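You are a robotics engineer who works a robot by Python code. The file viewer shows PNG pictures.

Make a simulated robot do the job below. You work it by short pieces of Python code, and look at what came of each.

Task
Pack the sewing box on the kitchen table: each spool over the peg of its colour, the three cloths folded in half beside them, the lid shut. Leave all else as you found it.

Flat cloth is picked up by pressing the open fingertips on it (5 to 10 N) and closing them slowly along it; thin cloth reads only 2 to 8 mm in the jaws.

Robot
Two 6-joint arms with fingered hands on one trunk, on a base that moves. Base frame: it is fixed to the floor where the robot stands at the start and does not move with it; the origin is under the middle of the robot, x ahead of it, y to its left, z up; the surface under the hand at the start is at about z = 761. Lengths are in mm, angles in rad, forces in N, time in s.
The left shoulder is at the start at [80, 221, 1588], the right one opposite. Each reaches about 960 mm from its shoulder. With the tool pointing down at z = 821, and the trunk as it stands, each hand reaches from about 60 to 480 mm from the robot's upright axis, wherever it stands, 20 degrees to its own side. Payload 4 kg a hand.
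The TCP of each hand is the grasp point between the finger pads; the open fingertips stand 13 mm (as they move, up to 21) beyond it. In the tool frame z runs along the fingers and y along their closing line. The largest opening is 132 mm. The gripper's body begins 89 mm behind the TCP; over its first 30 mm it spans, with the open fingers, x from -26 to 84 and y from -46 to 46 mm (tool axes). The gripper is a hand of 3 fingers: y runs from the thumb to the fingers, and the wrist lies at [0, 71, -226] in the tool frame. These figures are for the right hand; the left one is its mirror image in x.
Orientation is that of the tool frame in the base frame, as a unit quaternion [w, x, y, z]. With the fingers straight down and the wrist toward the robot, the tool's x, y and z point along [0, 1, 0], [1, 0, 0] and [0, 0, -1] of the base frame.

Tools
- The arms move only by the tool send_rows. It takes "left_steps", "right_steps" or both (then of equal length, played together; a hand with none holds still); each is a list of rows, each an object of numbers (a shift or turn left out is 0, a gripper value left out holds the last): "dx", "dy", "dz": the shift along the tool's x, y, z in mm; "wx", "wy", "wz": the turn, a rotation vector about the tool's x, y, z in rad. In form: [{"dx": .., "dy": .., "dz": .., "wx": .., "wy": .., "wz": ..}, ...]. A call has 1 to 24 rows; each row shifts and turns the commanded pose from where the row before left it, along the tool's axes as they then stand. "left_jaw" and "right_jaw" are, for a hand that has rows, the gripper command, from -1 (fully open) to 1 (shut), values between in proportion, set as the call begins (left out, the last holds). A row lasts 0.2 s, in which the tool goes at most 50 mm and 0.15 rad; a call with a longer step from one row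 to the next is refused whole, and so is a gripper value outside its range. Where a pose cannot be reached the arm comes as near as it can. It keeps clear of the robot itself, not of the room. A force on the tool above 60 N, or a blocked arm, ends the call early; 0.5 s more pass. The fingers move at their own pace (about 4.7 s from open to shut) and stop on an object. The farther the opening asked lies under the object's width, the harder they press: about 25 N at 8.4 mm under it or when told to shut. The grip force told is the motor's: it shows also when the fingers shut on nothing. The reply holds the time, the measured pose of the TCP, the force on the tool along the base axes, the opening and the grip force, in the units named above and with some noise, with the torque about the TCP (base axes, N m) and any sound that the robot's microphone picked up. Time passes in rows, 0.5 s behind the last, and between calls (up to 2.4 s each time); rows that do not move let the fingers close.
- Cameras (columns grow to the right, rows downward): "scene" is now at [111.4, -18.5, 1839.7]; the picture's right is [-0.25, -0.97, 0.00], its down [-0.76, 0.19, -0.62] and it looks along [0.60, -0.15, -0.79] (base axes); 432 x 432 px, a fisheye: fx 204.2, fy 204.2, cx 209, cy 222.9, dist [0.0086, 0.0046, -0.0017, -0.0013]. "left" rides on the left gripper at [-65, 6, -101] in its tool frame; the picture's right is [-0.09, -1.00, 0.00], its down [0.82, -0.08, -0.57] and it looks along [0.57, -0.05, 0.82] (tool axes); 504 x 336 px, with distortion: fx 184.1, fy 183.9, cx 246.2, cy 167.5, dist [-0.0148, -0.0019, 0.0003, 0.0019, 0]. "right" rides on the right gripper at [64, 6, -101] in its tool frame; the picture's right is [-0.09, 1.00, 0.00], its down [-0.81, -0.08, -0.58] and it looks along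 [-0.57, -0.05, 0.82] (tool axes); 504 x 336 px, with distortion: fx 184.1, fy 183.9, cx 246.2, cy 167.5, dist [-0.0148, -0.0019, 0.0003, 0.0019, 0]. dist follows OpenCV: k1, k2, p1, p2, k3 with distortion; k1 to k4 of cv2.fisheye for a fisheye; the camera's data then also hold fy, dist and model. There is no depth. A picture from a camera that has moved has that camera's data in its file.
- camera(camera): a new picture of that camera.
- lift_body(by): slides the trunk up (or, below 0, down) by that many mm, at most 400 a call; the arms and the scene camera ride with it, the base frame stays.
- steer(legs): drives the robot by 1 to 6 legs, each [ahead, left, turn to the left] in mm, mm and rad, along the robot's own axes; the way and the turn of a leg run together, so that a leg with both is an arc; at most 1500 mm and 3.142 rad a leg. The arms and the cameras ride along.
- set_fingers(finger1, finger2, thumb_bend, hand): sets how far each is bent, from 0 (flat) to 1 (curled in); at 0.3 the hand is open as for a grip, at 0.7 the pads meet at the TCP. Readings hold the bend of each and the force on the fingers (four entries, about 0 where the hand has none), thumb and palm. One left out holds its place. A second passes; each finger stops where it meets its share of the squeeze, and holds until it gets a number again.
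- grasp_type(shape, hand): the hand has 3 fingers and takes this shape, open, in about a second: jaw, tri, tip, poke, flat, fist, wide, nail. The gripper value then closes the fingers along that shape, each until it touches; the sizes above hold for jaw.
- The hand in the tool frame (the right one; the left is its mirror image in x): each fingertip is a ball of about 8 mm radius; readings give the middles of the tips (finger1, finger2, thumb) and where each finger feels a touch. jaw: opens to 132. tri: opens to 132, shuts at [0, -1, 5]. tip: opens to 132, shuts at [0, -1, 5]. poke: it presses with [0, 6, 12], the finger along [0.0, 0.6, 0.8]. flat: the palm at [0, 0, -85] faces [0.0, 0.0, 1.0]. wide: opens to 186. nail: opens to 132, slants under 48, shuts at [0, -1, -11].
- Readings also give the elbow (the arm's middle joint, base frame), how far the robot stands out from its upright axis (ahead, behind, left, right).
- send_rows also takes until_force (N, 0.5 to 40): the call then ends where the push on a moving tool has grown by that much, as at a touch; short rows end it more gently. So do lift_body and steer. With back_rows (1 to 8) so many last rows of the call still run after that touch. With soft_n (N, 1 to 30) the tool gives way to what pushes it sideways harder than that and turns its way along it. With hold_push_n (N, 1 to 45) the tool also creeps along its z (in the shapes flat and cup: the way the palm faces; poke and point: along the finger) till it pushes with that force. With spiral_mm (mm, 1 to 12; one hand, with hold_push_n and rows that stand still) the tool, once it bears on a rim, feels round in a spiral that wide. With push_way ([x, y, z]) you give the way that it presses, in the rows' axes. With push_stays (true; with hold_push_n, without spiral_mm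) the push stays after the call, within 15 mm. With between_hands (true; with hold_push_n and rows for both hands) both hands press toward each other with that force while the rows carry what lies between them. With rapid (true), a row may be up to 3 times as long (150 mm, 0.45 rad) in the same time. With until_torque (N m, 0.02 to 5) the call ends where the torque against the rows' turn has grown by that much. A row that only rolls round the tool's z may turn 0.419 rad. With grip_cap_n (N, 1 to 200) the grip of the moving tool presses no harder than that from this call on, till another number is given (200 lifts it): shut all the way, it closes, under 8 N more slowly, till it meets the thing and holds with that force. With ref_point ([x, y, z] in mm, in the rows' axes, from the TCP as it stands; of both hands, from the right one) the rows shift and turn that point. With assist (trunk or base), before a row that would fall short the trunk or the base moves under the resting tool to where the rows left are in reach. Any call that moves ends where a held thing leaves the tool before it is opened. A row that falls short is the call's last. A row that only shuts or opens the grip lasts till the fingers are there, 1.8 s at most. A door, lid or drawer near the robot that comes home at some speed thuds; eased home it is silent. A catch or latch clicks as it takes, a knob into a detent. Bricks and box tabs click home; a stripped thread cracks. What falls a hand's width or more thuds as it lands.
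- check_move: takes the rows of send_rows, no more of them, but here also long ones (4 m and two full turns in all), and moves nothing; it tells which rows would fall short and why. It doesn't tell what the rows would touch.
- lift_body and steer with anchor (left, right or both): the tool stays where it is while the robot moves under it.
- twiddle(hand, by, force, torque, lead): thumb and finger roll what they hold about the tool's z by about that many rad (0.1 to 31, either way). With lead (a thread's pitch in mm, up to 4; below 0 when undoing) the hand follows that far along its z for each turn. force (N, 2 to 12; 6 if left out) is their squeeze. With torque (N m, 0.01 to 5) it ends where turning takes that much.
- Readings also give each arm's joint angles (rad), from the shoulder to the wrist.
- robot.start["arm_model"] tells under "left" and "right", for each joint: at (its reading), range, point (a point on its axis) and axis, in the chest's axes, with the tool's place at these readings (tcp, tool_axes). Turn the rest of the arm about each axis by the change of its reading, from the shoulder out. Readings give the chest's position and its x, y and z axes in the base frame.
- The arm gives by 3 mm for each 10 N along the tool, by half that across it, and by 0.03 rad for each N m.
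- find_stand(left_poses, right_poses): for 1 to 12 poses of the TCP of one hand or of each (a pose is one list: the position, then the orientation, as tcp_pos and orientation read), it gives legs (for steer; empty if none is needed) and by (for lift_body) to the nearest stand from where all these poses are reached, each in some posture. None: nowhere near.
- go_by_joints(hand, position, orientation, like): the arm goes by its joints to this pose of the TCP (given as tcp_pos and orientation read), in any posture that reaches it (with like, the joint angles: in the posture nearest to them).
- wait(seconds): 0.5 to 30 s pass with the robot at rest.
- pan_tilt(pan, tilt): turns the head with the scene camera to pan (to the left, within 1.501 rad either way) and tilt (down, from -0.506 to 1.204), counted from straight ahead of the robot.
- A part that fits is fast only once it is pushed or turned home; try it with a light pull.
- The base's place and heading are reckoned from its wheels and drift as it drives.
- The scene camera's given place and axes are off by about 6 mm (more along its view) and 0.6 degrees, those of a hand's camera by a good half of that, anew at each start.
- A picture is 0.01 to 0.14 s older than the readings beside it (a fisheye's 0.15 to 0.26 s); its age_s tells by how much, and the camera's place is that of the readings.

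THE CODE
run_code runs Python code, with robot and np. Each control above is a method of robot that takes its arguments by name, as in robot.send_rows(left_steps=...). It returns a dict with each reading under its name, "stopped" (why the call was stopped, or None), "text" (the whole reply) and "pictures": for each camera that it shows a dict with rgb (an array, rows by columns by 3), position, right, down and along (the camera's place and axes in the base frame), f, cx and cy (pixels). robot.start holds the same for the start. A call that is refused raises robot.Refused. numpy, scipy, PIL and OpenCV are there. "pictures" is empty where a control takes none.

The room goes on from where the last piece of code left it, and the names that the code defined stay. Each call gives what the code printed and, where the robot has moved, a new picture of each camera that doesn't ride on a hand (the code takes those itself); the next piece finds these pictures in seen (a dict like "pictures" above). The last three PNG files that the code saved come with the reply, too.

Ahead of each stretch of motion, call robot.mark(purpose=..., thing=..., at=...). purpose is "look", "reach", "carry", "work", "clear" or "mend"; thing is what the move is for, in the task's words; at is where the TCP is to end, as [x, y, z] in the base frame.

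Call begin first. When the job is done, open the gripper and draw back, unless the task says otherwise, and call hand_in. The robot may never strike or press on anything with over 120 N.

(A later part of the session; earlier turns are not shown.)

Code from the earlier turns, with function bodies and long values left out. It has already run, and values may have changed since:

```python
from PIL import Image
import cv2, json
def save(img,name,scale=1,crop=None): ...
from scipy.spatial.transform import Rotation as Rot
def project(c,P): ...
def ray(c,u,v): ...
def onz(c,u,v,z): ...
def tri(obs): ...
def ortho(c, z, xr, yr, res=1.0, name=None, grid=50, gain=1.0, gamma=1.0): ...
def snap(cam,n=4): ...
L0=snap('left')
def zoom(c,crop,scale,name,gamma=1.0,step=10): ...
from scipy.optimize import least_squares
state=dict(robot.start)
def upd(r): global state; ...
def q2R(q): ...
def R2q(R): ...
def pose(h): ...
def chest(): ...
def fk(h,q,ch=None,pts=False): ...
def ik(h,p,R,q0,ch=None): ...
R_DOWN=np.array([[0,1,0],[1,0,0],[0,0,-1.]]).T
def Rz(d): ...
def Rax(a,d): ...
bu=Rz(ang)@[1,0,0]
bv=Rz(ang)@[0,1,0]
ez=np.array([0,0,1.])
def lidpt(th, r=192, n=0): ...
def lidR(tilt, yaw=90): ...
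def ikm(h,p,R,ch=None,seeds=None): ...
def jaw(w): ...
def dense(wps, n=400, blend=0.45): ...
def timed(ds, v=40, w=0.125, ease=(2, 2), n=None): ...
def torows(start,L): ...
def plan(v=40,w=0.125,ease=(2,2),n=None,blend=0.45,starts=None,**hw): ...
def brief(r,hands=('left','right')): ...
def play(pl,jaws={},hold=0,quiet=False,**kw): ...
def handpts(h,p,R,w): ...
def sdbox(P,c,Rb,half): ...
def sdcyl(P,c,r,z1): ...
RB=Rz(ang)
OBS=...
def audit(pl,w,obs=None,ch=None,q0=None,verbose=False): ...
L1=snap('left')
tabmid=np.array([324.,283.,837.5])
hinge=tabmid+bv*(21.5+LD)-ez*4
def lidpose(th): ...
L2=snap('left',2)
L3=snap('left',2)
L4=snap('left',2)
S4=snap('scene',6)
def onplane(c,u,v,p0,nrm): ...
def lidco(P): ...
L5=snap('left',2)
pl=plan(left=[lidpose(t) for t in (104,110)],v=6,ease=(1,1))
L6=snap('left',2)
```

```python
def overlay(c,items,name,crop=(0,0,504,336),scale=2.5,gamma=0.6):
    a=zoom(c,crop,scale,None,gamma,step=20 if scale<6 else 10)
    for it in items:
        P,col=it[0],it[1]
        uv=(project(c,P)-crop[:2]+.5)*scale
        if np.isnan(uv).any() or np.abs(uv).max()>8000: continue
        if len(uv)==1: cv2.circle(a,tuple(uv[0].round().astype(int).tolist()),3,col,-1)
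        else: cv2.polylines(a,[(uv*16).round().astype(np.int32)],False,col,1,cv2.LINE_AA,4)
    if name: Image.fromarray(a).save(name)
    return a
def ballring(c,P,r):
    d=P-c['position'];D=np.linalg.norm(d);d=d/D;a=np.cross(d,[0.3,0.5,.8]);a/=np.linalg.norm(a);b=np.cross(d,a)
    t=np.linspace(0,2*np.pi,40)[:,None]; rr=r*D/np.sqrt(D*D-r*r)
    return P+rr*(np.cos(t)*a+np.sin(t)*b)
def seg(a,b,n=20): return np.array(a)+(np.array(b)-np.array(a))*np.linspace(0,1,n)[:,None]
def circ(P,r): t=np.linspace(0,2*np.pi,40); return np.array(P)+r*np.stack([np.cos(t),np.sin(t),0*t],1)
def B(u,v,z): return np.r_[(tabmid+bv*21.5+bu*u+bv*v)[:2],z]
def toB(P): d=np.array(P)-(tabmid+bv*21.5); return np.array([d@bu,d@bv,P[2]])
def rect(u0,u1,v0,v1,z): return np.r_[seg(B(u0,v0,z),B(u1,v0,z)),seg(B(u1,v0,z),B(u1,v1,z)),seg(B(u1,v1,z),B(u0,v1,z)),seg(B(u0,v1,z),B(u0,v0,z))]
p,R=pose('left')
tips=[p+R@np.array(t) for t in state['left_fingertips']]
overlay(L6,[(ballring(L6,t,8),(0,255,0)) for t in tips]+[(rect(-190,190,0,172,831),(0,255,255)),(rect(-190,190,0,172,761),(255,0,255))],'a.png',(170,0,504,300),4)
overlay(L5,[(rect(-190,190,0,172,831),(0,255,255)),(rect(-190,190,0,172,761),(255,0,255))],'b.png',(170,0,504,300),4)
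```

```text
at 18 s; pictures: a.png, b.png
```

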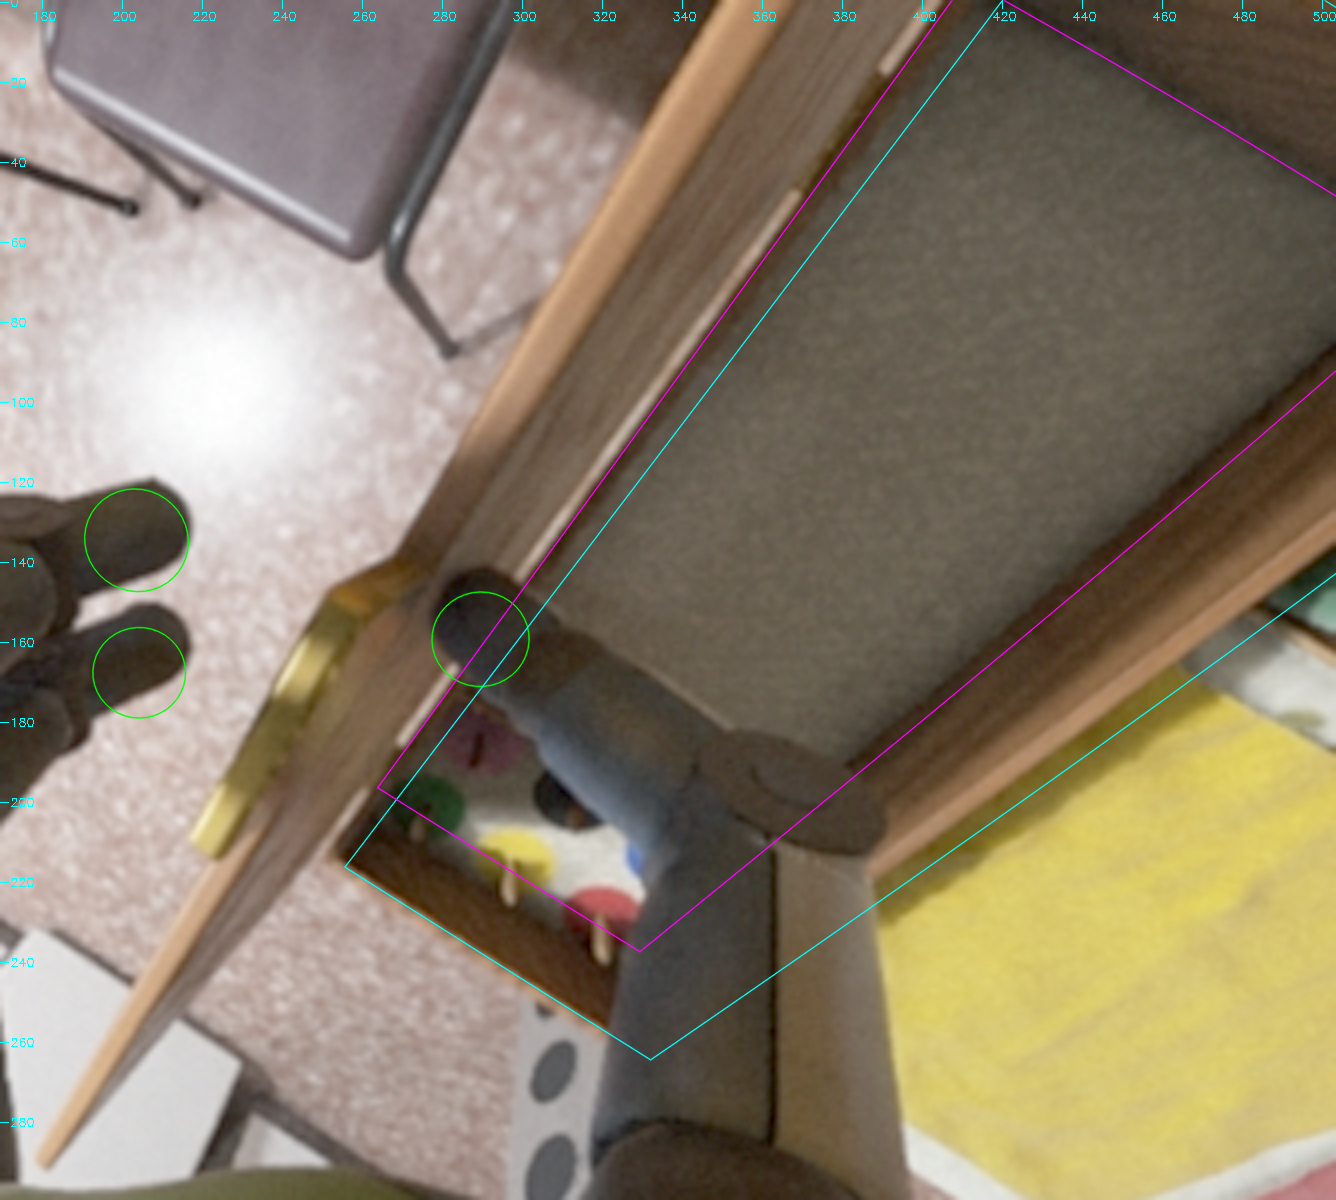

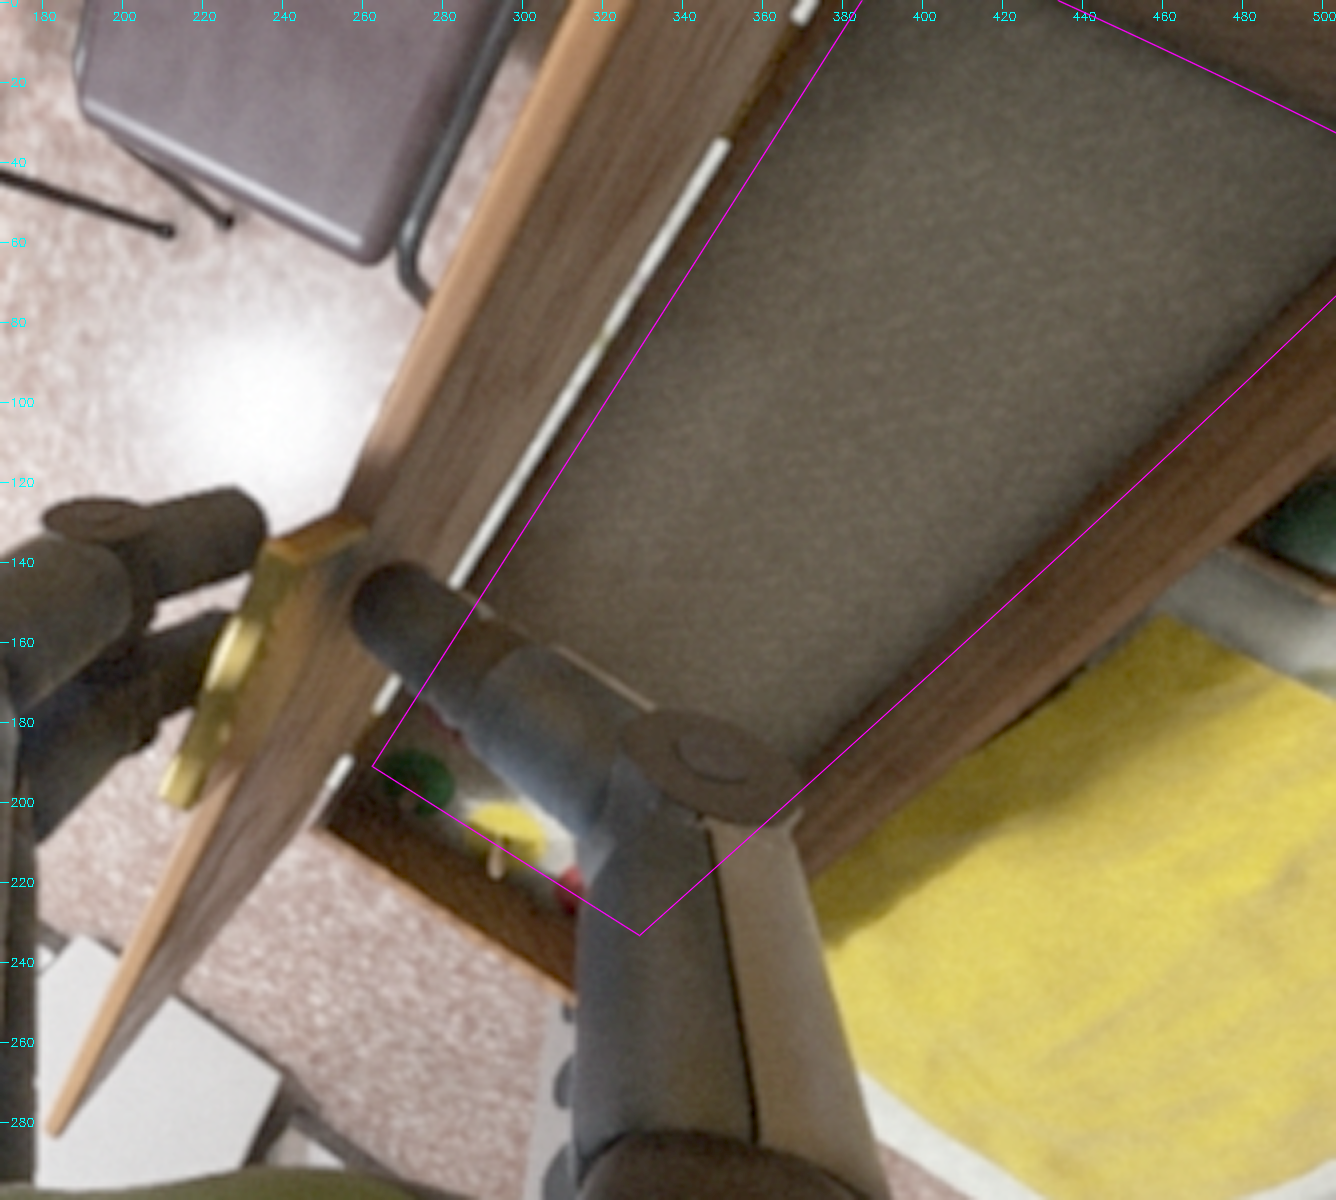

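```python
for n,c,uvs in (('L4',L4,[(504,69),(410,160)]),('L5',L5,[(504,122),(420,189)]),('L6',L6,[(504,127),(420,192)])):
    print(n,[toB(onz(c,*uv,831)) for uv in uvs])
print('back near corner',toB(onz(L4,241.5,197.5,831)),toB(onz(L5,247.5,206,831)),toB(onz(L6,252,213.5,831)))
print(lidco(onplane(L6,254,148,tabmid+bu*23.5,bu)))
a=ortho(L5,831,(100,560),(230,520),0.6,None,gamma=0.6);b=ortho(L6,831,(100,560),(230,520),0.6,None,gamma=0.6);c=ortho(L4,831,(100,560),(230,520),0.6,None,gamma=0.6)
Image.fromarray(np.hstack([c,a,b])).save('a.png')
```

```text
L4 [array([125.38,   7.8 , 831.  ]), array([ 18.33,   9.44, 831.  ])]
L5 [array([104.3 ,  -1.59, 831.  ]), array([  1.25,  -0.73, 831.  ])]
L6 [array([111.84,  14.5 , 831.  ]), array([  6.86,  13.32, 831.  ])]
back near corner [-187.71  175.4   831.  ] [-190.45  182.27  831.  ] [-189.15  180.75  831.  ]
(200.8, 105.7)
at 18 s; pictures: a.png
```

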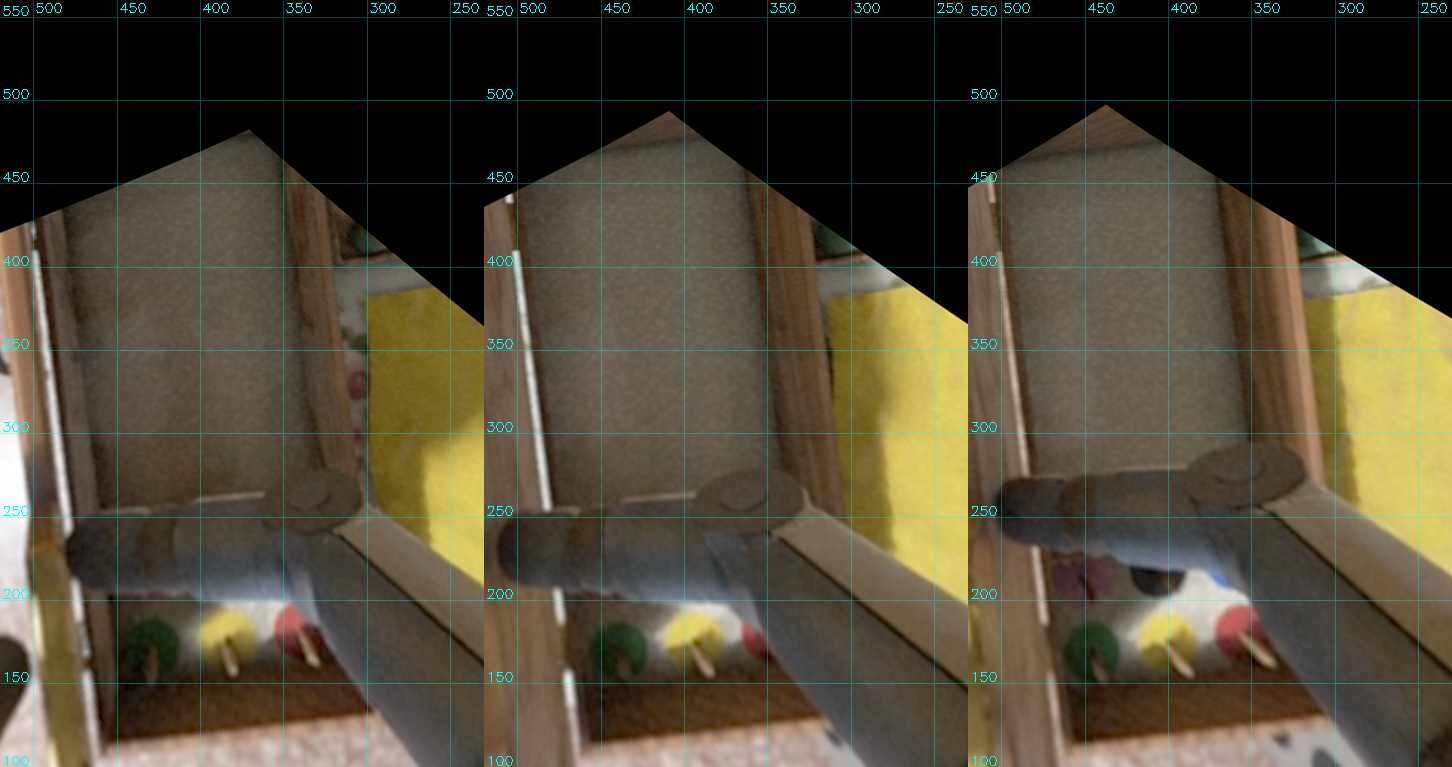

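```python
SP=[(430,266),(443,205),(450,150),(458,95),(463,40),(462,-15)]
PG={'red':(155,333),'yellow':(149,383),'green':(143,432),'blue':(205,338),'black':(199,390),'purple':(193,440)}
yaws=(-135,-90,-45,0,20,45,70,97,120,142)
print('      ',' '.join('%5d'%y for y in yaws))
for n,xy in list(enumerate(SP))+list(PG.items()):
  for z in (808,885):
    row=[]
    for yaw in yaws:
        q,e,mg=ikm('left',np.r_[xy,z],Rz(yaw)@R_DOWN)
        row.append('%5.2f'%mg if e<1 else '  -- ')
    print('%-6s'%n,' '.join(row),z)
```

```text
-135   -90   -45     0    20    45    70    97   120   142
0       1.07  0.73  0.40  0.28  0.28  0.34  0.45  0.66  0.89  1.09 808
0       0.91  0.53  0.14   --    --   0.06  0.21  0.45  0.70  0.97 885
1       1.12  0.65  0.37  0.31  0.32  0.39  0.53  0.76  1.01  1.06 808
1       0.94  0.44  0.09   --   0.01  0.12  0.30  0.56  0.82  0.86 885
2       1.04  0.59  0.38  0.36  0.38  0.45  0.61  0.86  1.09  0.87 808
2       0.85  0.37  0.06  0.00  0.05  0.18  0.38  0.66  0.93  0.67 885
3       0.95  0.58  0.18   --   0.36  0.54  0.70  0.95  1.04  0.65 808
3       0.77  0.32  0.06  0.04  0.11  0.26  0.47  0.76  0.97  0.46 885
4       0.80  0.31   --    --    --   0.42  0.69  0.87  0.97  0.41 808
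4       0.71  0.30  0.09  0.11  0.18  0.34  0.56  0.85  0.83  0.26 885
5       0.58   --    --    --    --    --   0.56  0.78  0.88  0.15 808
5       0.67  0.30  0.16  0.19  0.26  0.42  0.65  0.94  0.68  0.06 885
red     0.52  0.56  0.64  0.34  0.26  0.21  0.21  0.27  0.38  0.42 808
red     0.40  0.45  0.48  0.14  0.05   --    --   0.07  0.19  0.34 885
yellow  0.47  0.62  0.73  0.40  0.29  0.20  0.18  0.22  0.32  0.36 808
yellow  0.47  0.51  0.63  0.20  0.08   --    --   0.00  0.11  0.27 885
green   0.38  0.71  0.81  0.45  0.32  0.21  0.17  0.20  0.28  0.33 808
green   0.38  0.55  0.71  0.26  0.11   --    --    --   0.07  0.22 885
blue    0.03  0.66  0.55  0.27  0.21  0.18  0.22  0.32  0.47  0.65 808
blue    0.00  0.56  0.38  0.06   --    --   0.00  0.12  0.28  0.49 885
black   0.46  0.71  0.68  0.33  0.23  0.17  0.18  0.26  0.39  0.56 808
black   0.31  0.61  0.51  0.12  0.01   --    --   0.04  0.19  0.38 885
purple  0.66  0.78  0.78  0.38  0.27  0.19  0.17  0.23  0.35  0.51 808
purple  0.53  0.69  0.61  0.17  0.04   --    --   0.00  0.14  0.32 885
at 18 s; pictures: none, as the robot has not moved
```

```python
a=zoom(L4,(235,160,325,255),8,None,0.55);b=zoom(L6,(245,165,335,260),8,None,0.55)
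Image.fromarray(np.hstack([a,b])).save('a.png')
p,R=pose('left')
def intool(c,uv,xx,Rt,pt):
    w=Rt.T@ray(c,*uv); o=Rt.T@(c['position']-pt); return o+w*(xx-o[0])/w[0]
for n,uv,xx in [('thumb knuckle',(367.5,198),-11),('f j2',(173.5,129.5),-21),('f j1',(124.5,158.5),-23),('thumb outer knuckle',(391,205),-11),('f j1 outer',(100,161),-23),('f j2 outer',(159,130),-21)]:
    print(n,intool(L6,uv,xx,R,p))
```

```text
thumb knuckle [-11.   -54.44 -41.42]
f j2 [-21.    41.29  -7.81]
f j1 [-23.    49.05 -41.61]
thumb outer knuckle [-11.   -63.33 -45.  ]
f j1 outer [-23.    56.63 -44.42]
f j2 outer [-21.    48.31  -9.87]
at 18 s; pictures: a.png
```

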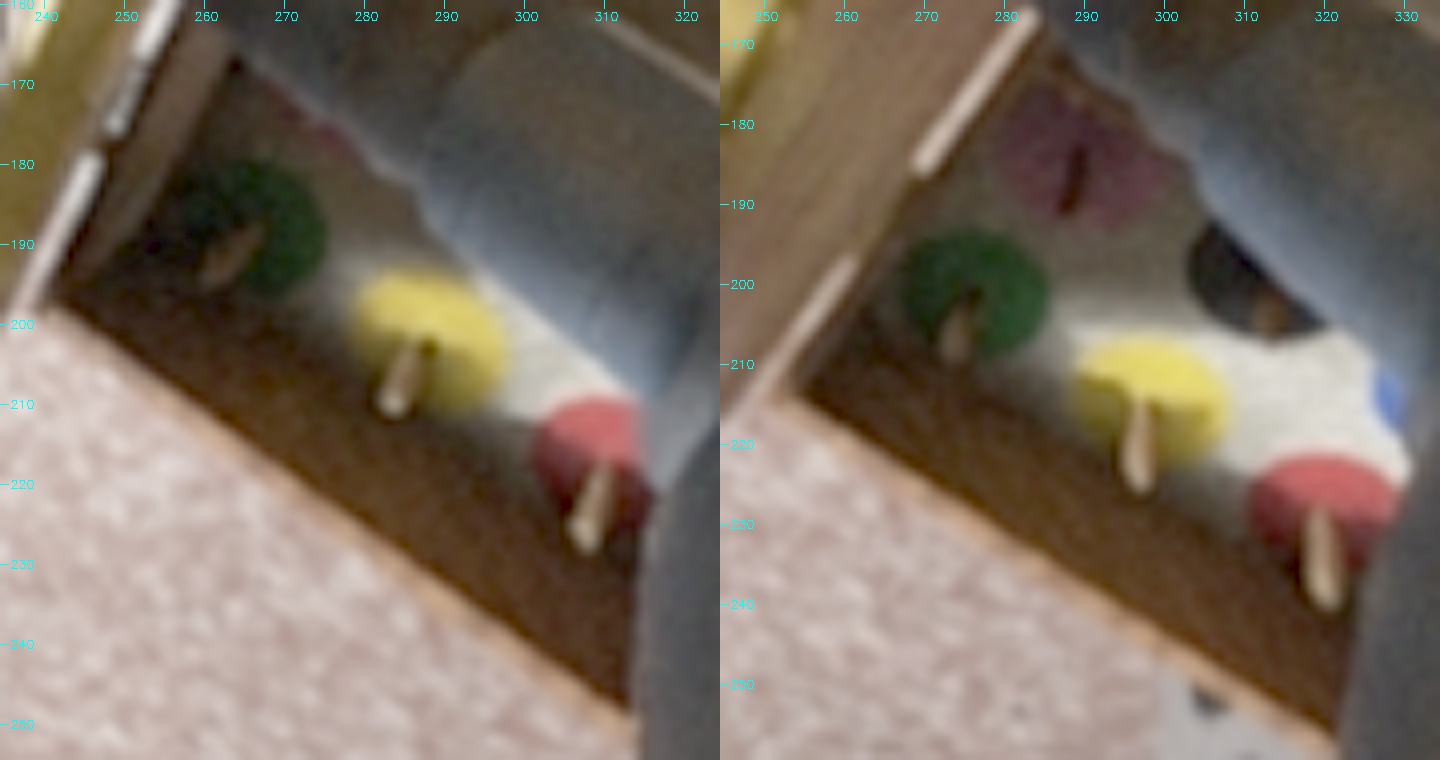

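```python
def vheight(c,base,uv):
    zs=np.arange(base[2],base[2]+80,0.25);P=np.c_[np.tile(base[:2],(len(zs),1)),zs]
    d=np.linalg.norm(project(c,P)-uv,axis=1);return zs[d.argmin()],round(float(d.min()),1)
for n,c,b,t in [('green',L4,(264.8,188),(261,193.5)),('yellow',L4,(287.8,202.3),(283.5,210.3)),('red',L4,(310.5,217.5),(307.5,227)),
                ('green',L6,(276.2,201.3),(273.8,208)),('yellow',L6,(298,214.5),(297,224.3)),('red',L6,(319.5,228.5),(320,239.3)),('purple',L6,(289.7,183.8),(288,190))]:
    P=onz(c,*b,767);print(n,P,toB(P),vheight(c,P,t))
print(tri([(L4,287.8,202.3),(L6,298,214.5)]),tri([(L4,283.5,210.3),(L6,297,224.3)]))
```

```text
green [122.39 433.2  767.  ] [-181.86  152.09  767.  ] (np.float64(791.25), 0.8)
yellow [132.1  375.69 767.  ] [-179.21   93.82  767.  ] (np.float64(798.75), 0.3)
red [138.88 321.21 767.  ] [-179.11   38.93  767.  ] (np.float64(799.5), 0.2)
green [126.04 425.84 767.  ] [-179.14  144.34  767.  ] (np.float64(791.75), 0.4)
yellow [133.7  371.06 767.  ] [-178.18   89.04  767.  ] (np.float64(798.5), 0.1)
red [139.13 315.75 767.  ] [-179.51   33.48  767.  ] (np.float64(798.5), 0.1)
purple [180.79 433.43 767.  ] [-123.87  145.22  767.  ] (np.float64(791.5), 0.3)
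(array([142.56, 377.7 , 781.3 ]), [array([ 0.1, -0.2]), array([-0.1,  0.2])]) (array([141.81, 377.01, 810.39]), [array([ 0.1, -0.2]), array([-0.1,  0.2])])
at 18 s; pictures: none, as the robot has not moved
```

```python
def RY(yaw,lean=0,az=0):
    # tool pointing down, leaning so that the fingers point toward azimuth az by lean degrees
    a=np.radians(az); ax=np.array([np.sin(a),-np.cos(a),0])
    return (Rax(ax,lean) if lean else np.eye(3))@Rz(yaw)@R_DOWN
def handpts(h,p,R,w):
    s=1 if h=='right' else -1; y=w/2+8; S=[]
    yk=np.interp(w,[0,14,40,132],[38,42,51,60]); y2=np.interp(w,[0,14,40,132],[20,27,40,73])
    for x in(12,-12): S+=[((x,y,5),8),((x,y2,-9),9),((x,(y2+yk)/2,-25),9.5),((x,yk,-42),11),((x,(yk+32)/2,-66),11)]
    yk+=3
    S+=[((0,-y,4),8),((0,-(y*2+yk)/3,-11),9),((0,-(y+2*yk)/3,-26),9.5),((0,-yk,-42),11),((0,-(yk+32)/2,-66),11)]
    for x in(-10,20,45,66): 
        for yy in((-28,0,28) if x<40 else (0,)): S.append(((s*x,yy,-105),19))
    S+=[((0,0,-135),38),((0,26,-172),40),((0,71,-226),60)]
    return np.array([p+R@np.array(a,float) for a,_ in S]),np.array([b for _,b in S],float)
def lidsd(th):
    t=np.radians(th);er=-bv*np.cos(t)+ez*np.sin(t);en=bv*np.sin(t)+ez*np.cos(t);Rl=np.array([bu,er,en]).T
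    return lambda P:np.minimum(sdbox(P,hinge+er*88+en*2,Rl,np.array([192,88,4])),sdbox(P,hinge+er*187+en*2,Rl,np.array([24,12,3])))
def wallsd(P):
    return np.min([sdbox(P,B(0,3,796),RB,np.array([191,3,35])),sdbox(P,B(0,172,796),RB,np.array([191,3,35])),sdbox(P,B(-188,87,796),RB,np.array([3,87,35])),sdbox(P,B(188,87,796),RB,np.array([3,87,35]))],0)
OBS.pop('box');OBS.pop('tab');OBS['lid']=lidsd(105);OBS['walls']=wallsd
print(RY(0,20,0)[:,2])
view=np.array([262,368,925.])
pl=plan(left=[(np.array([294,521,1016.]),lidR(67,110)),(np.array([296,508,1058.]),lidR(60,105)),(np.array([300,440,1030.]),RY(55,38,55)),(np.array([285,395,975.]),RY(-12,22,35)),(view,RY(-76))],v=35,w=0.14,ease=(3,2))
audit(pl,45)
st,T=pl
print([round(float((OBS['lid'](handpts('left',p,R,42)[0])-handpts('left',p,R,42)[1]).min())) for p,R in [st['left']]+T['left']])
```

```text
[ 0.34  0.   -0.94]
left rows 28 margin 0.14 err 0.0 dq 0.13 end q [ 0.37 -0.43  0.    1.87 -0.7  -1.39 -1.59] {'lid': (4, 0, 10)}
[-3, 3, 4, 19, 25, 26, 27, 30, 34, 40, 47, 54, 60, 66, 72, 78, 84, 87, 87, 86, 85, 81, 77, 73, 70, 68, 68, 68, 68]
at 18 s; pictures: none, as the robot has not moved
```

```python
st,T=pl
robot.mark(purpose='clear',thing='lid of the sewing box',at=[float(x) for x in T['left'][5][0]])
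r=play((st,{'left':T['left'][:6]}),quiet=True)
print(r['stopped'],state['left_tcp_pos'],state['left_finger forces'])
if not r['stopped']:
    robot.mark(purpose='reach',thing='green spool',at=[430.,266.,810.])
    r=play(({'left':T['left'][5]},{'left':T['left'][6:]}))
L7=snap('left');S7=snap('scene',6)
zoom(L7,(0,0,504,336),2.8,'a.png',0.6,20)
ortho(S7,775,(50,600),(-100,600),0.6,'b.png',gamma=0.7)
```

```text
None [298.0, 480.3, 1046.9] [0.1, 0.0, 0.0, 0.0, 0.0, 0.1]
t 24.6 stopped: None
  left p [261.9, 368.6, 924.1] F [0.4, 0.2, 0.9] T [-0.06, 0.06, 0.03] w 39.7 grip 0.2 ff [0.0, 0.0, 0.0, 0.1, 0.0, 0.0] q [0.375, -0.433, 0.0, 1.876, -0.709, -1.386, -1.588]
  TEXT: ["left joints allow a turn about the tool's z of: [0.0, -1.047]"]
  err left [-0.1  0.6 -0.9] [ 0.34  0.04 -0.11]
at 25 s; pictures: scene, a.png, b.png
```

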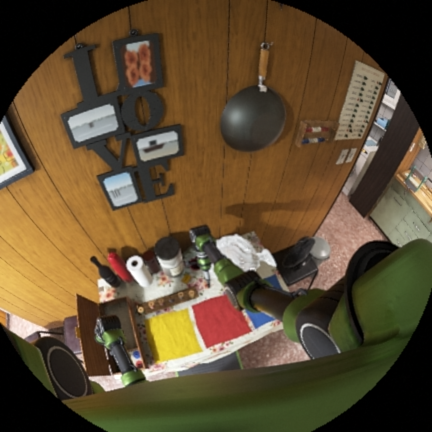

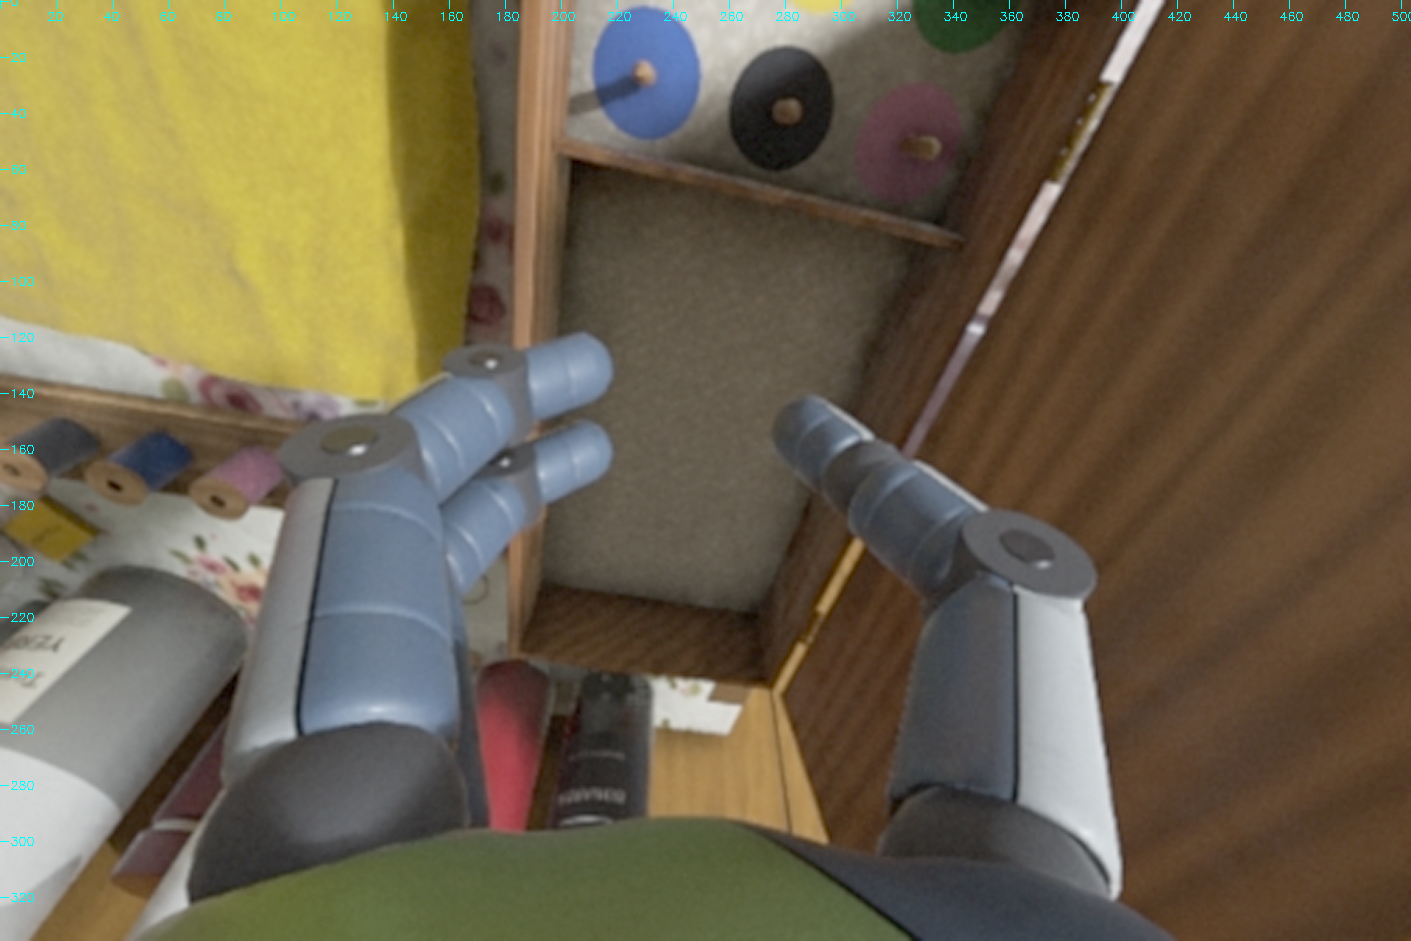

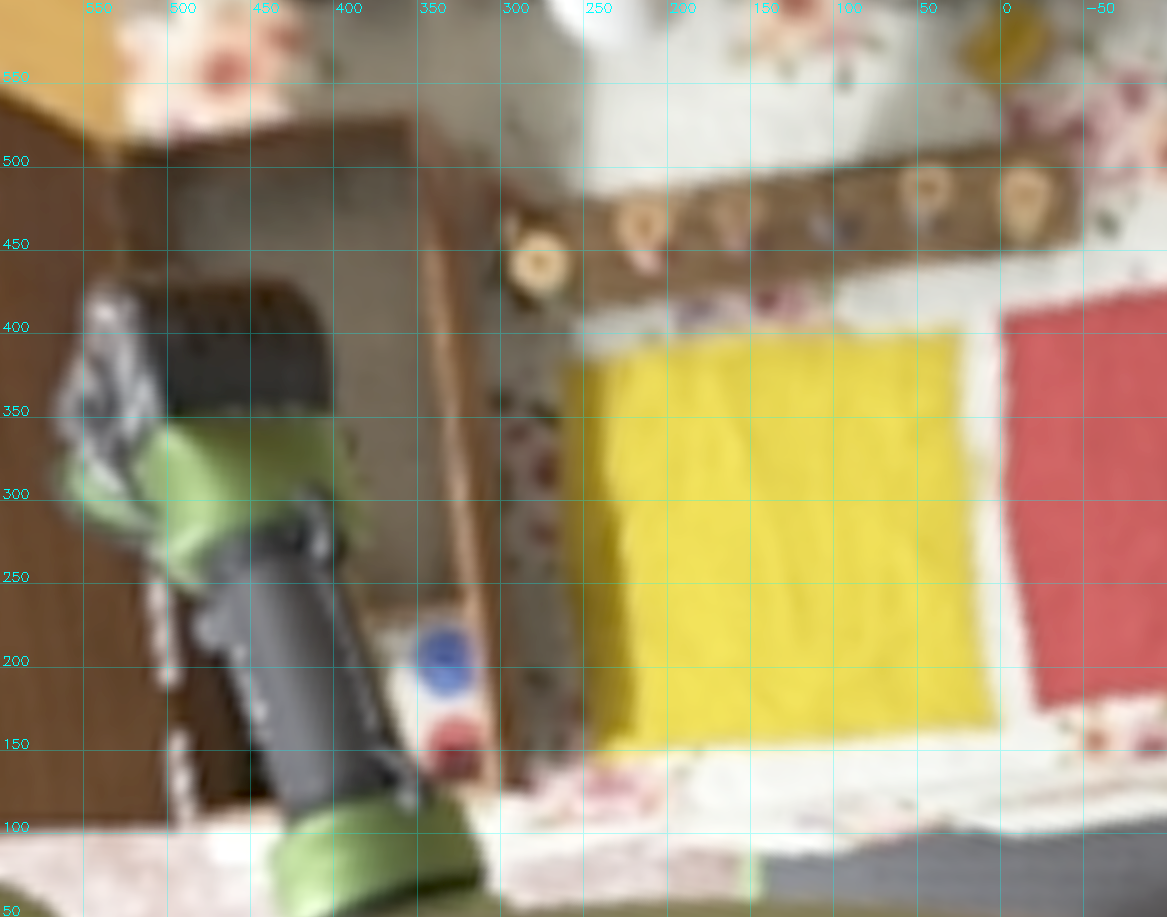

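```python
tgt=np.array([430,266,848.])
pl=plan(left=[(np.array([410,280,900.]),RY(-50)),(tgt,RY(-45))],v=38,w=0.12,ease=(2,2))
audit(pl,44)
robot.mark(purpose='reach',thing='green spool',at=[430.,266.,809.])
r=play(pl,jaws={'left':jaw(44)})
L8=snap('left')
zoom(L8,(0,0,504,336),2.8,'a.png',0.6,20)
```

```text
left rows 8 margin 0.18 err 0.0 dq 0.17 end q [-0.01  0.14  0.    1.09 -0.47 -1.75 -0.74] {'spools': (19, 7, 0), 'walls': (23, 7, 10)}
t 26.7 stopped: None
  left p [430.6, 265.3, 848.8] F [0.1, -0.2, 0.4] T [0.02, 0.02, 0.0] w 44.0 grip 0.0 ff [0.1, 0.0, 0.0, 0.0, 0.0, 0.1] q [-0.014, 0.127, 0.0, 1.121, -0.475, -1.761, -0.742]
  TEXT: ["left joints allow a turn about the tool's z of: [2.094, -3.84]"]
  err left [ 0.6 -0.7  0.8] [-0.15  0.06 -0.23]
at 27 s; pictures: scene, a.png
```

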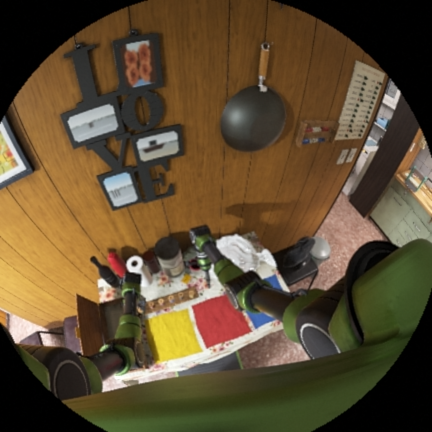

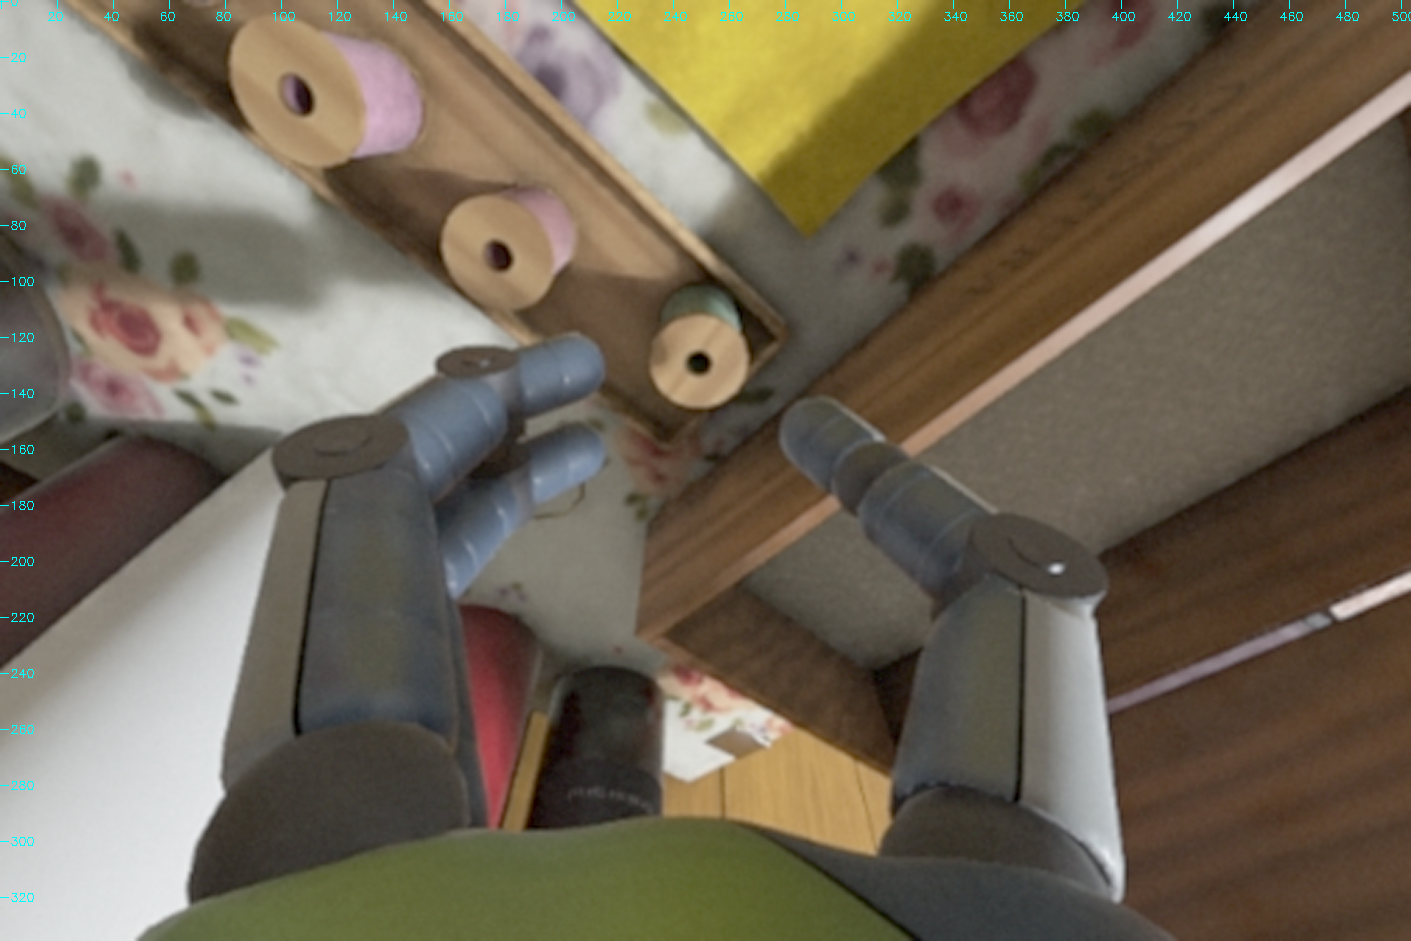

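```python
sift=cv2.SIFT_create(contrastThreshold=0.02)
def gray(im):
    g=cv2.cvtColor(im,cv2.COLOR_RGB2GRAY).astype(np.float32)
    g=np.log(g+8); g=g-cv2.GaussianBlur(g,(0,0),25); return np.clip(128+g*110,0,255).astype(np.uint8)
def handmask(c):
    m=np.full(c['rgb'].shape[:2],255,np.uint8)
    cv2.fillPoly(m,[np.array([(40,336),(60,150),(110,110),(245,112),(250,180),(185,215),(180,285),(310,285),(310,225),(250,175),(250,135),(360,135),(420,200),(430,336)])],0)
    return m
def feats_ortho(c,z,xr,yr,res=0.7):
    im=ortho(c,z,xr,yr,res,None,grid=0)
    cm=dict(c);cm['rgb']=np.dstack([cv2.erode(np.pad(handmask(c)[3:-3,3:-3],3),np.ones((5,5)))]*3)
    m=(ortho(cm,z,xr,yr,res,None,grid=0)[...,0]>200).astype(np.uint8)*255
    kp,de=sift.detectAndCompute(gray(im),m)
    if not kp: return np.zeros((0,3)),None,[]
    P=np.array([[xr[1]-k.pt[1]*res,yr[1]-k.pt[0]*res,z] for k in kp]);return P,de,np.array([k.size for k in kp])
def match(d1,d2,ok,ratio=0.8):
    if d1 is None or d2 is None: return []
    D=np.linalg.norm(d1[:,None]-d2[None],axis=2); out=[]
    for i in range(len(d1)):
        o=np.argsort(D[i])[:2]
        if len(o)>1 and D[i,o[0]]<ratio*D[i,o[1]] and ok(i,o[0]) and D[:,o[0]].argmin()==i: out.append((i,o[0]))
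    return out
views=dict(L0=L0,L1=L1,L2=L2,L3=L3,L4=L4,L5=L5,L6=L6,L7=L7,L8=L8)
def collect(views,xr=(100,700),yr=(-100,560)):
    names=list(views);pairs=[]
    FO={n:feats_ortho(views[n],762,xr,yr) for n in names}
    FR={}
    for n in names:
        im=cv2.resize(views[n]['rgb'],None,fx=2,fy=2,interpolation=cv2.INTER_CUBIC)
        kp,de=sift.detectAndCompute(gray(im),cv2.resize(handmask(views[n]),None,fx=2,fy=2))
        FR[n]=((np.array([k.pt for k in kp])+.5)/2-.5,de)
    for i,a in enumerate(names):
        for b in names[i+1:]:
            ca,cb=views[a],views[b];Pa,da,sa=FO[a];Pb,db,sb=FO[b];n0=len(pairs)
            for u,v in match(da,db,lambda u,v:np.linalg.norm(Pa[u]-Pb[v])<14):
                pairs.append((a,project(ca,Pa[u])[0],b,project(cb,Pb[v])[0],1))
            n1=len(pairs);ua,da=FR[a];ub,db=FR[b]
            def ok(u,v):
                P,res=tri([(ca,*ua[u]),(cb,*ub[v])]);return max(np.abs(res).max(),0)<4 
            for u,v in match(da,db,ok,0.7): pairs.append((a,ua[u],b,ub[v],0))
            if len(pairs)>n0: print(a,b,n1-n0,len(pairs)-n1,end=' | ')
    return pairs
pairs=collect(views)
a=zoom(L8,(160,100,330,190),8,'a.png',0.6)
```

```text
L0 L1 6 1 | L0 L2 9 2 | L0 L3 7 1 | L0 L4 7 5 | L0 L5 0 3 | L0 L6 1 7 | L0 L7 1 2 | L0 L8 16 5 | L1 L2 25 117 | L1 L3 15 68 | L1 L4 2 0 | L1 L8 7 11 | L2 L3 18 100 | L2 L4 3 2 | L2 L6 0 1 | L2 L8 9 4 | L3 L4 5 4 | L3 L5 1 0 | L3 L6 1 1 | L3 L8 12 1 | L4 L5 4 211 | L4 L6 3 121 | L4 L8 4 0 | L5 L6 20 243 | L6 L7 1 0 | L6 L8 1 0 |
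at 27 s; pictures: a.png
```

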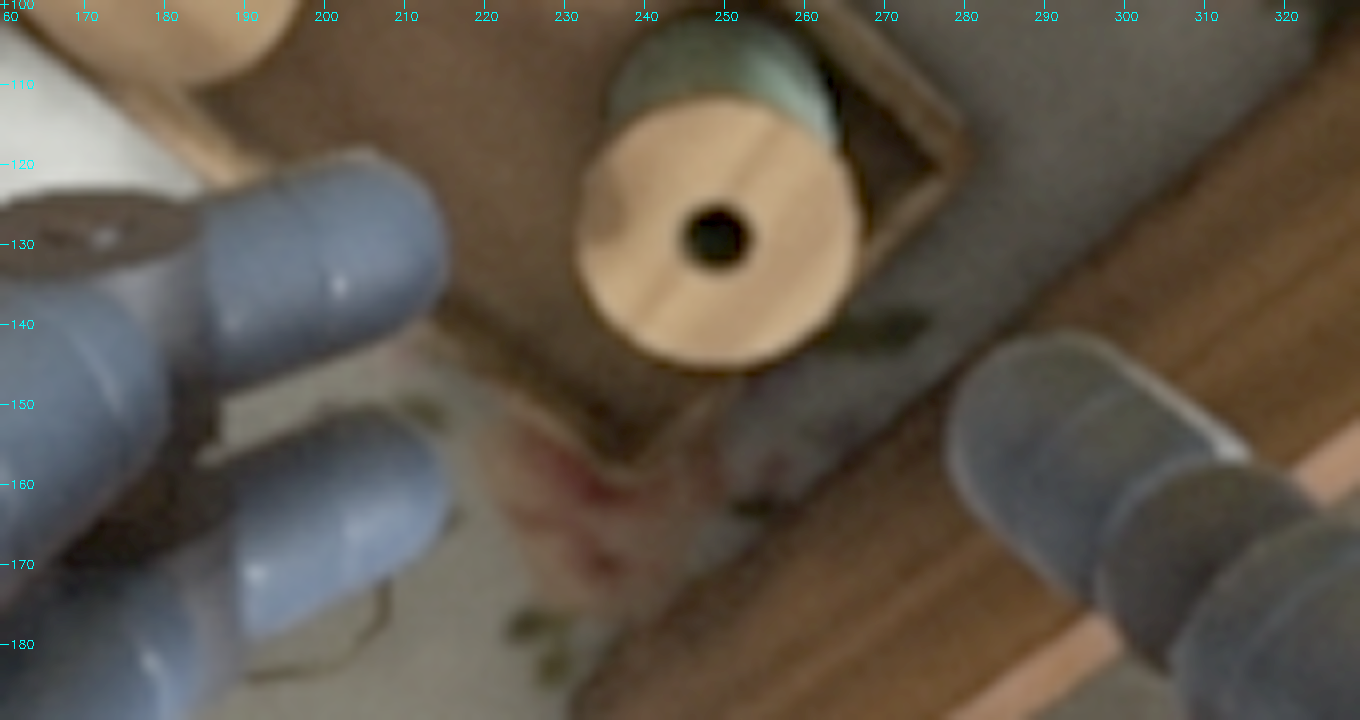

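```python
def camR(c):
    M=np.array([c['right'],c['down'],c['along']]).T;u,_,vt=np.linalg.svd(M);return u@vt
def corr(c,x,j=None):
    M=camR(c);d=dict(c);pos=c['position']+M@x[:3];M2=M@Rot.from_rotvec(np.radians(x[3:6])).as_matrix()
    if j is not None: pos=pos+j[:3];M2=Rot.from_rotvec(np.radians(j[3:])).as_matrix()@M2
    d['position']=pos;d['right'],d['down'],d['along']=M2.T;return d
def camray(c,uv):
    d=dict(c);d['right'],d['down'],d['along']=np.eye(3);return ray(d,*uv)
def bundle(views,pairs,tipobs,use_tips=True,zt=761.5):
    names=list(views);ix={n:i for i,n in enumerate(names)}
    ia=np.array([ix[p[0]] for p in pairs]);ib=np.array([ix[p[2]] for p in pairs]);pl_=np.array([p[4] for p in pairs])==1
    ra=np.array([camray(views[p[0]],p[1]) for p in pairs]);rb=np.array([camray(views[p[2]],p[3]) for p in pairs])
    M0=np.array([camR(views[n]) for n in names]);P0=np.array([views[n]['position'] for n in names])
    def f(x):
        J=x[7:].reshape(-1,6);Pc=P0+M0@x[:3]+J[:,:3]
        M=Rot.from_rotvec(np.radians(J[:,3:])).as_matrix()@M0@Rot.from_rotvec(np.radians(x[3:6])).as_matrix()
        wa=np.einsum('nij,nj->ni',M[ia],ra);wb=np.einsum('nij,nj->ni',M[ib],rb);b=Pc[ib]-Pc[ia]
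        n=np.cross(b,wa+wb);n/=np.linalg.norm(n,axis=1)[:,None]
        e=((wa-wb)*n).sum(1)*184/0.6
        ta=(x[6]-Pc[ia][:,2])/wa[:,2];tb=(x[6]-Pc[ib][:,2])/wb[:,2]
        d=((Pc[ia]+wa*ta[:,None])-(Pc[ib]+wb*tb[:,None]))[pl_][:,:2]/((ta+tb)[pl_][:,None]/2/184*0.9)
        res=np.r_[e[~pl_],d.ravel()];res=np.sign(res)*np.sqrt(4*np.log1p(res**2/4))
        out=[res,(J[:,:3]/0.5).ravel(),(J[:,3:]/0.12).ravel(),x[:3]/3,x[3:6]/0.35,[(x[6]-zt)/2]]
        if use_tips:
            for c,P,uv in tipobs: out.append((project(corr(c,x),P)[0]-uv)/0.8)
        return np.concatenate(out)
    x0=np.zeros(7+6*len(names));x0[6]=zt
    s=least_squares(f,x0);C=np.linalg.inv(s.jac.T@s.jac)
    print('x',s.x[:7],'sd',np.sqrt(np.diag(C))[:7],'cost',round(s.cost),len(s.fun))
    return s.x
p,R=pose('left');print(state['left_fingertips'])
tipobs=[(L8,p+R@np.array(t),np.array(uv)) for t,uv in [((-12,30,5.2),(202.3,131.5)),((12,30,5.2),(204,162.5)),((0,-31,4.2),(290,153))]]
for c,P,uv in tipobs: print(project(c,P)[0],uv)
pairs+=[('L0',(241,40.5),'L8',(249,129),0)]*3
x1=bundle(views,pairs,tipobs,False);x2=bundle(views,pairs,tipobs,True)
for x in (x1,x2):
    print([project(corr(c,x),P)[0]-uv for c,P,uv in tipobs])
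    print(tri([(corr(L0,x),241,40.5),(corr(L8,x),249,129)]))
```

```text
[[-12.0, 29.2, 5.1], [12.0, 30.1, 5.6], [-0.1, -31.2, 3.9]]
[201.43 135.37] [202.3 131.5]
[203.   166.46] [204.  162.5]
[292.44 159.77] [290 153]
x [  1.26   4.45  -1.71   0.31  -0.42   0.19 762.6 ] sd [0.84 0.67 1.51 0.11 0.11 0.12 0.87] cost 440 1330
x [  1.14   4.37  -2.45   0.3   -0.44   0.26 762.81] sd [0.39 0.39 0.66 0.11 0.1  0.11 0.66] cost 445 1336
[array([-0.82, -1.36]), array([-0.79, -1.12]), array([1.35, 1.24])]
(array([429.59, 267.22, 805.25]), [array([-0., -0.]), array([ 0., -0.])])
[array([-0.33, -0.97]), array([-0.32, -0.94]), array([1.32, 1.35])]
(array([429.59, 266.83, 805.46]), [array([0.1, 0.1]), array([-0.1,  0. ])])
at 27 s; pictures: none, as the robot has not moved
```

```python
XC={'left':x2[:6].copy(),'right':np.zeros(6)}
def C(c,h='left'): return corr(c,XC[h])
c8=C(L8);c7=C(L7);c6=C(L6);c4=C(L4);c5=C(L5);c0=C(L0)
ZS=805.4
for n,uv in dict(green=(249,129),s2=(177.5,91),s3=(105.5,33.3)).items(): print(n,onz(c8,*uv,ZS))
print('flange dia',np.linalg.norm(onz(c8,231.5,129.5,ZS)-onz(c8,266.8,128,ZS)),'hole',np.linalg.norm(onz(c8,244.8,129,ZS)-onz(c8,253.2,129,ZS)))
print('purple disc',tri([(c6,289.7,183.8),(c7,324.5,50.5)]),'top',tri([(c6,288,190),(c7,331.5,52.3)]))
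print('yellow',tri([(c4,287.8,202.3),(c6,298,214.5)]),tri([(c4,283.5,210.3),(c6,297,224.3)]))
print('s3 from L7/L8',tri([(c8,105.5,33.3),(c7,77,177.7)]))
print('far front corner',tri([(c8,228,227.5),(c7,181.5,233.5)]))
a=ortho(c7,831,(100,560),(250,520),0.5,None,gamma=0.6,grid=20);b=ortho(c7,768,(100,560),(250,520),0.5,None,gamma=0.6,grid=20)
Image.fromarray(np.hstack([a,b])).save('a.png')
zoom(L7,(170,0,420,110),5.5,'b.png',0.6)
```

```text
green [429.53 266.91 805.4 ]
s2 [451.56 207.22 805.4 ]
s3 [458.86 152.22 805.4 ]
flange dia 30.39700403085609 hole 7.2335442344684315
purple disc (array([183.32, 436.23, 779.97]), [array([-0.3,  0.1]), array([-0.5,  0.3])]) top (array([183.58, 436.21, 803.54]), [array([ 0.1, -0. ]), array([ 0.2, -0.1])])
yellow (array([139.13, 377.07, 782.59]), [array([ 0.1, -0.1]), array([-0.1,  0.1])]) (array([138.39, 376.22, 811.82]), [array([ 0.1, -0.2]), array([-0.1,  0.2])])
s3 from L7/L8 (array([460.35, 149.28, 800.97]), [array([-1., -2.]), array([0.8, 0.4])])
far front corner (array([511.53, 330.13, 828.42]), [array([ 0.3, -1.3]), array([0. , 0.8])])
at 27 s; pictures: a.png, b.png
```

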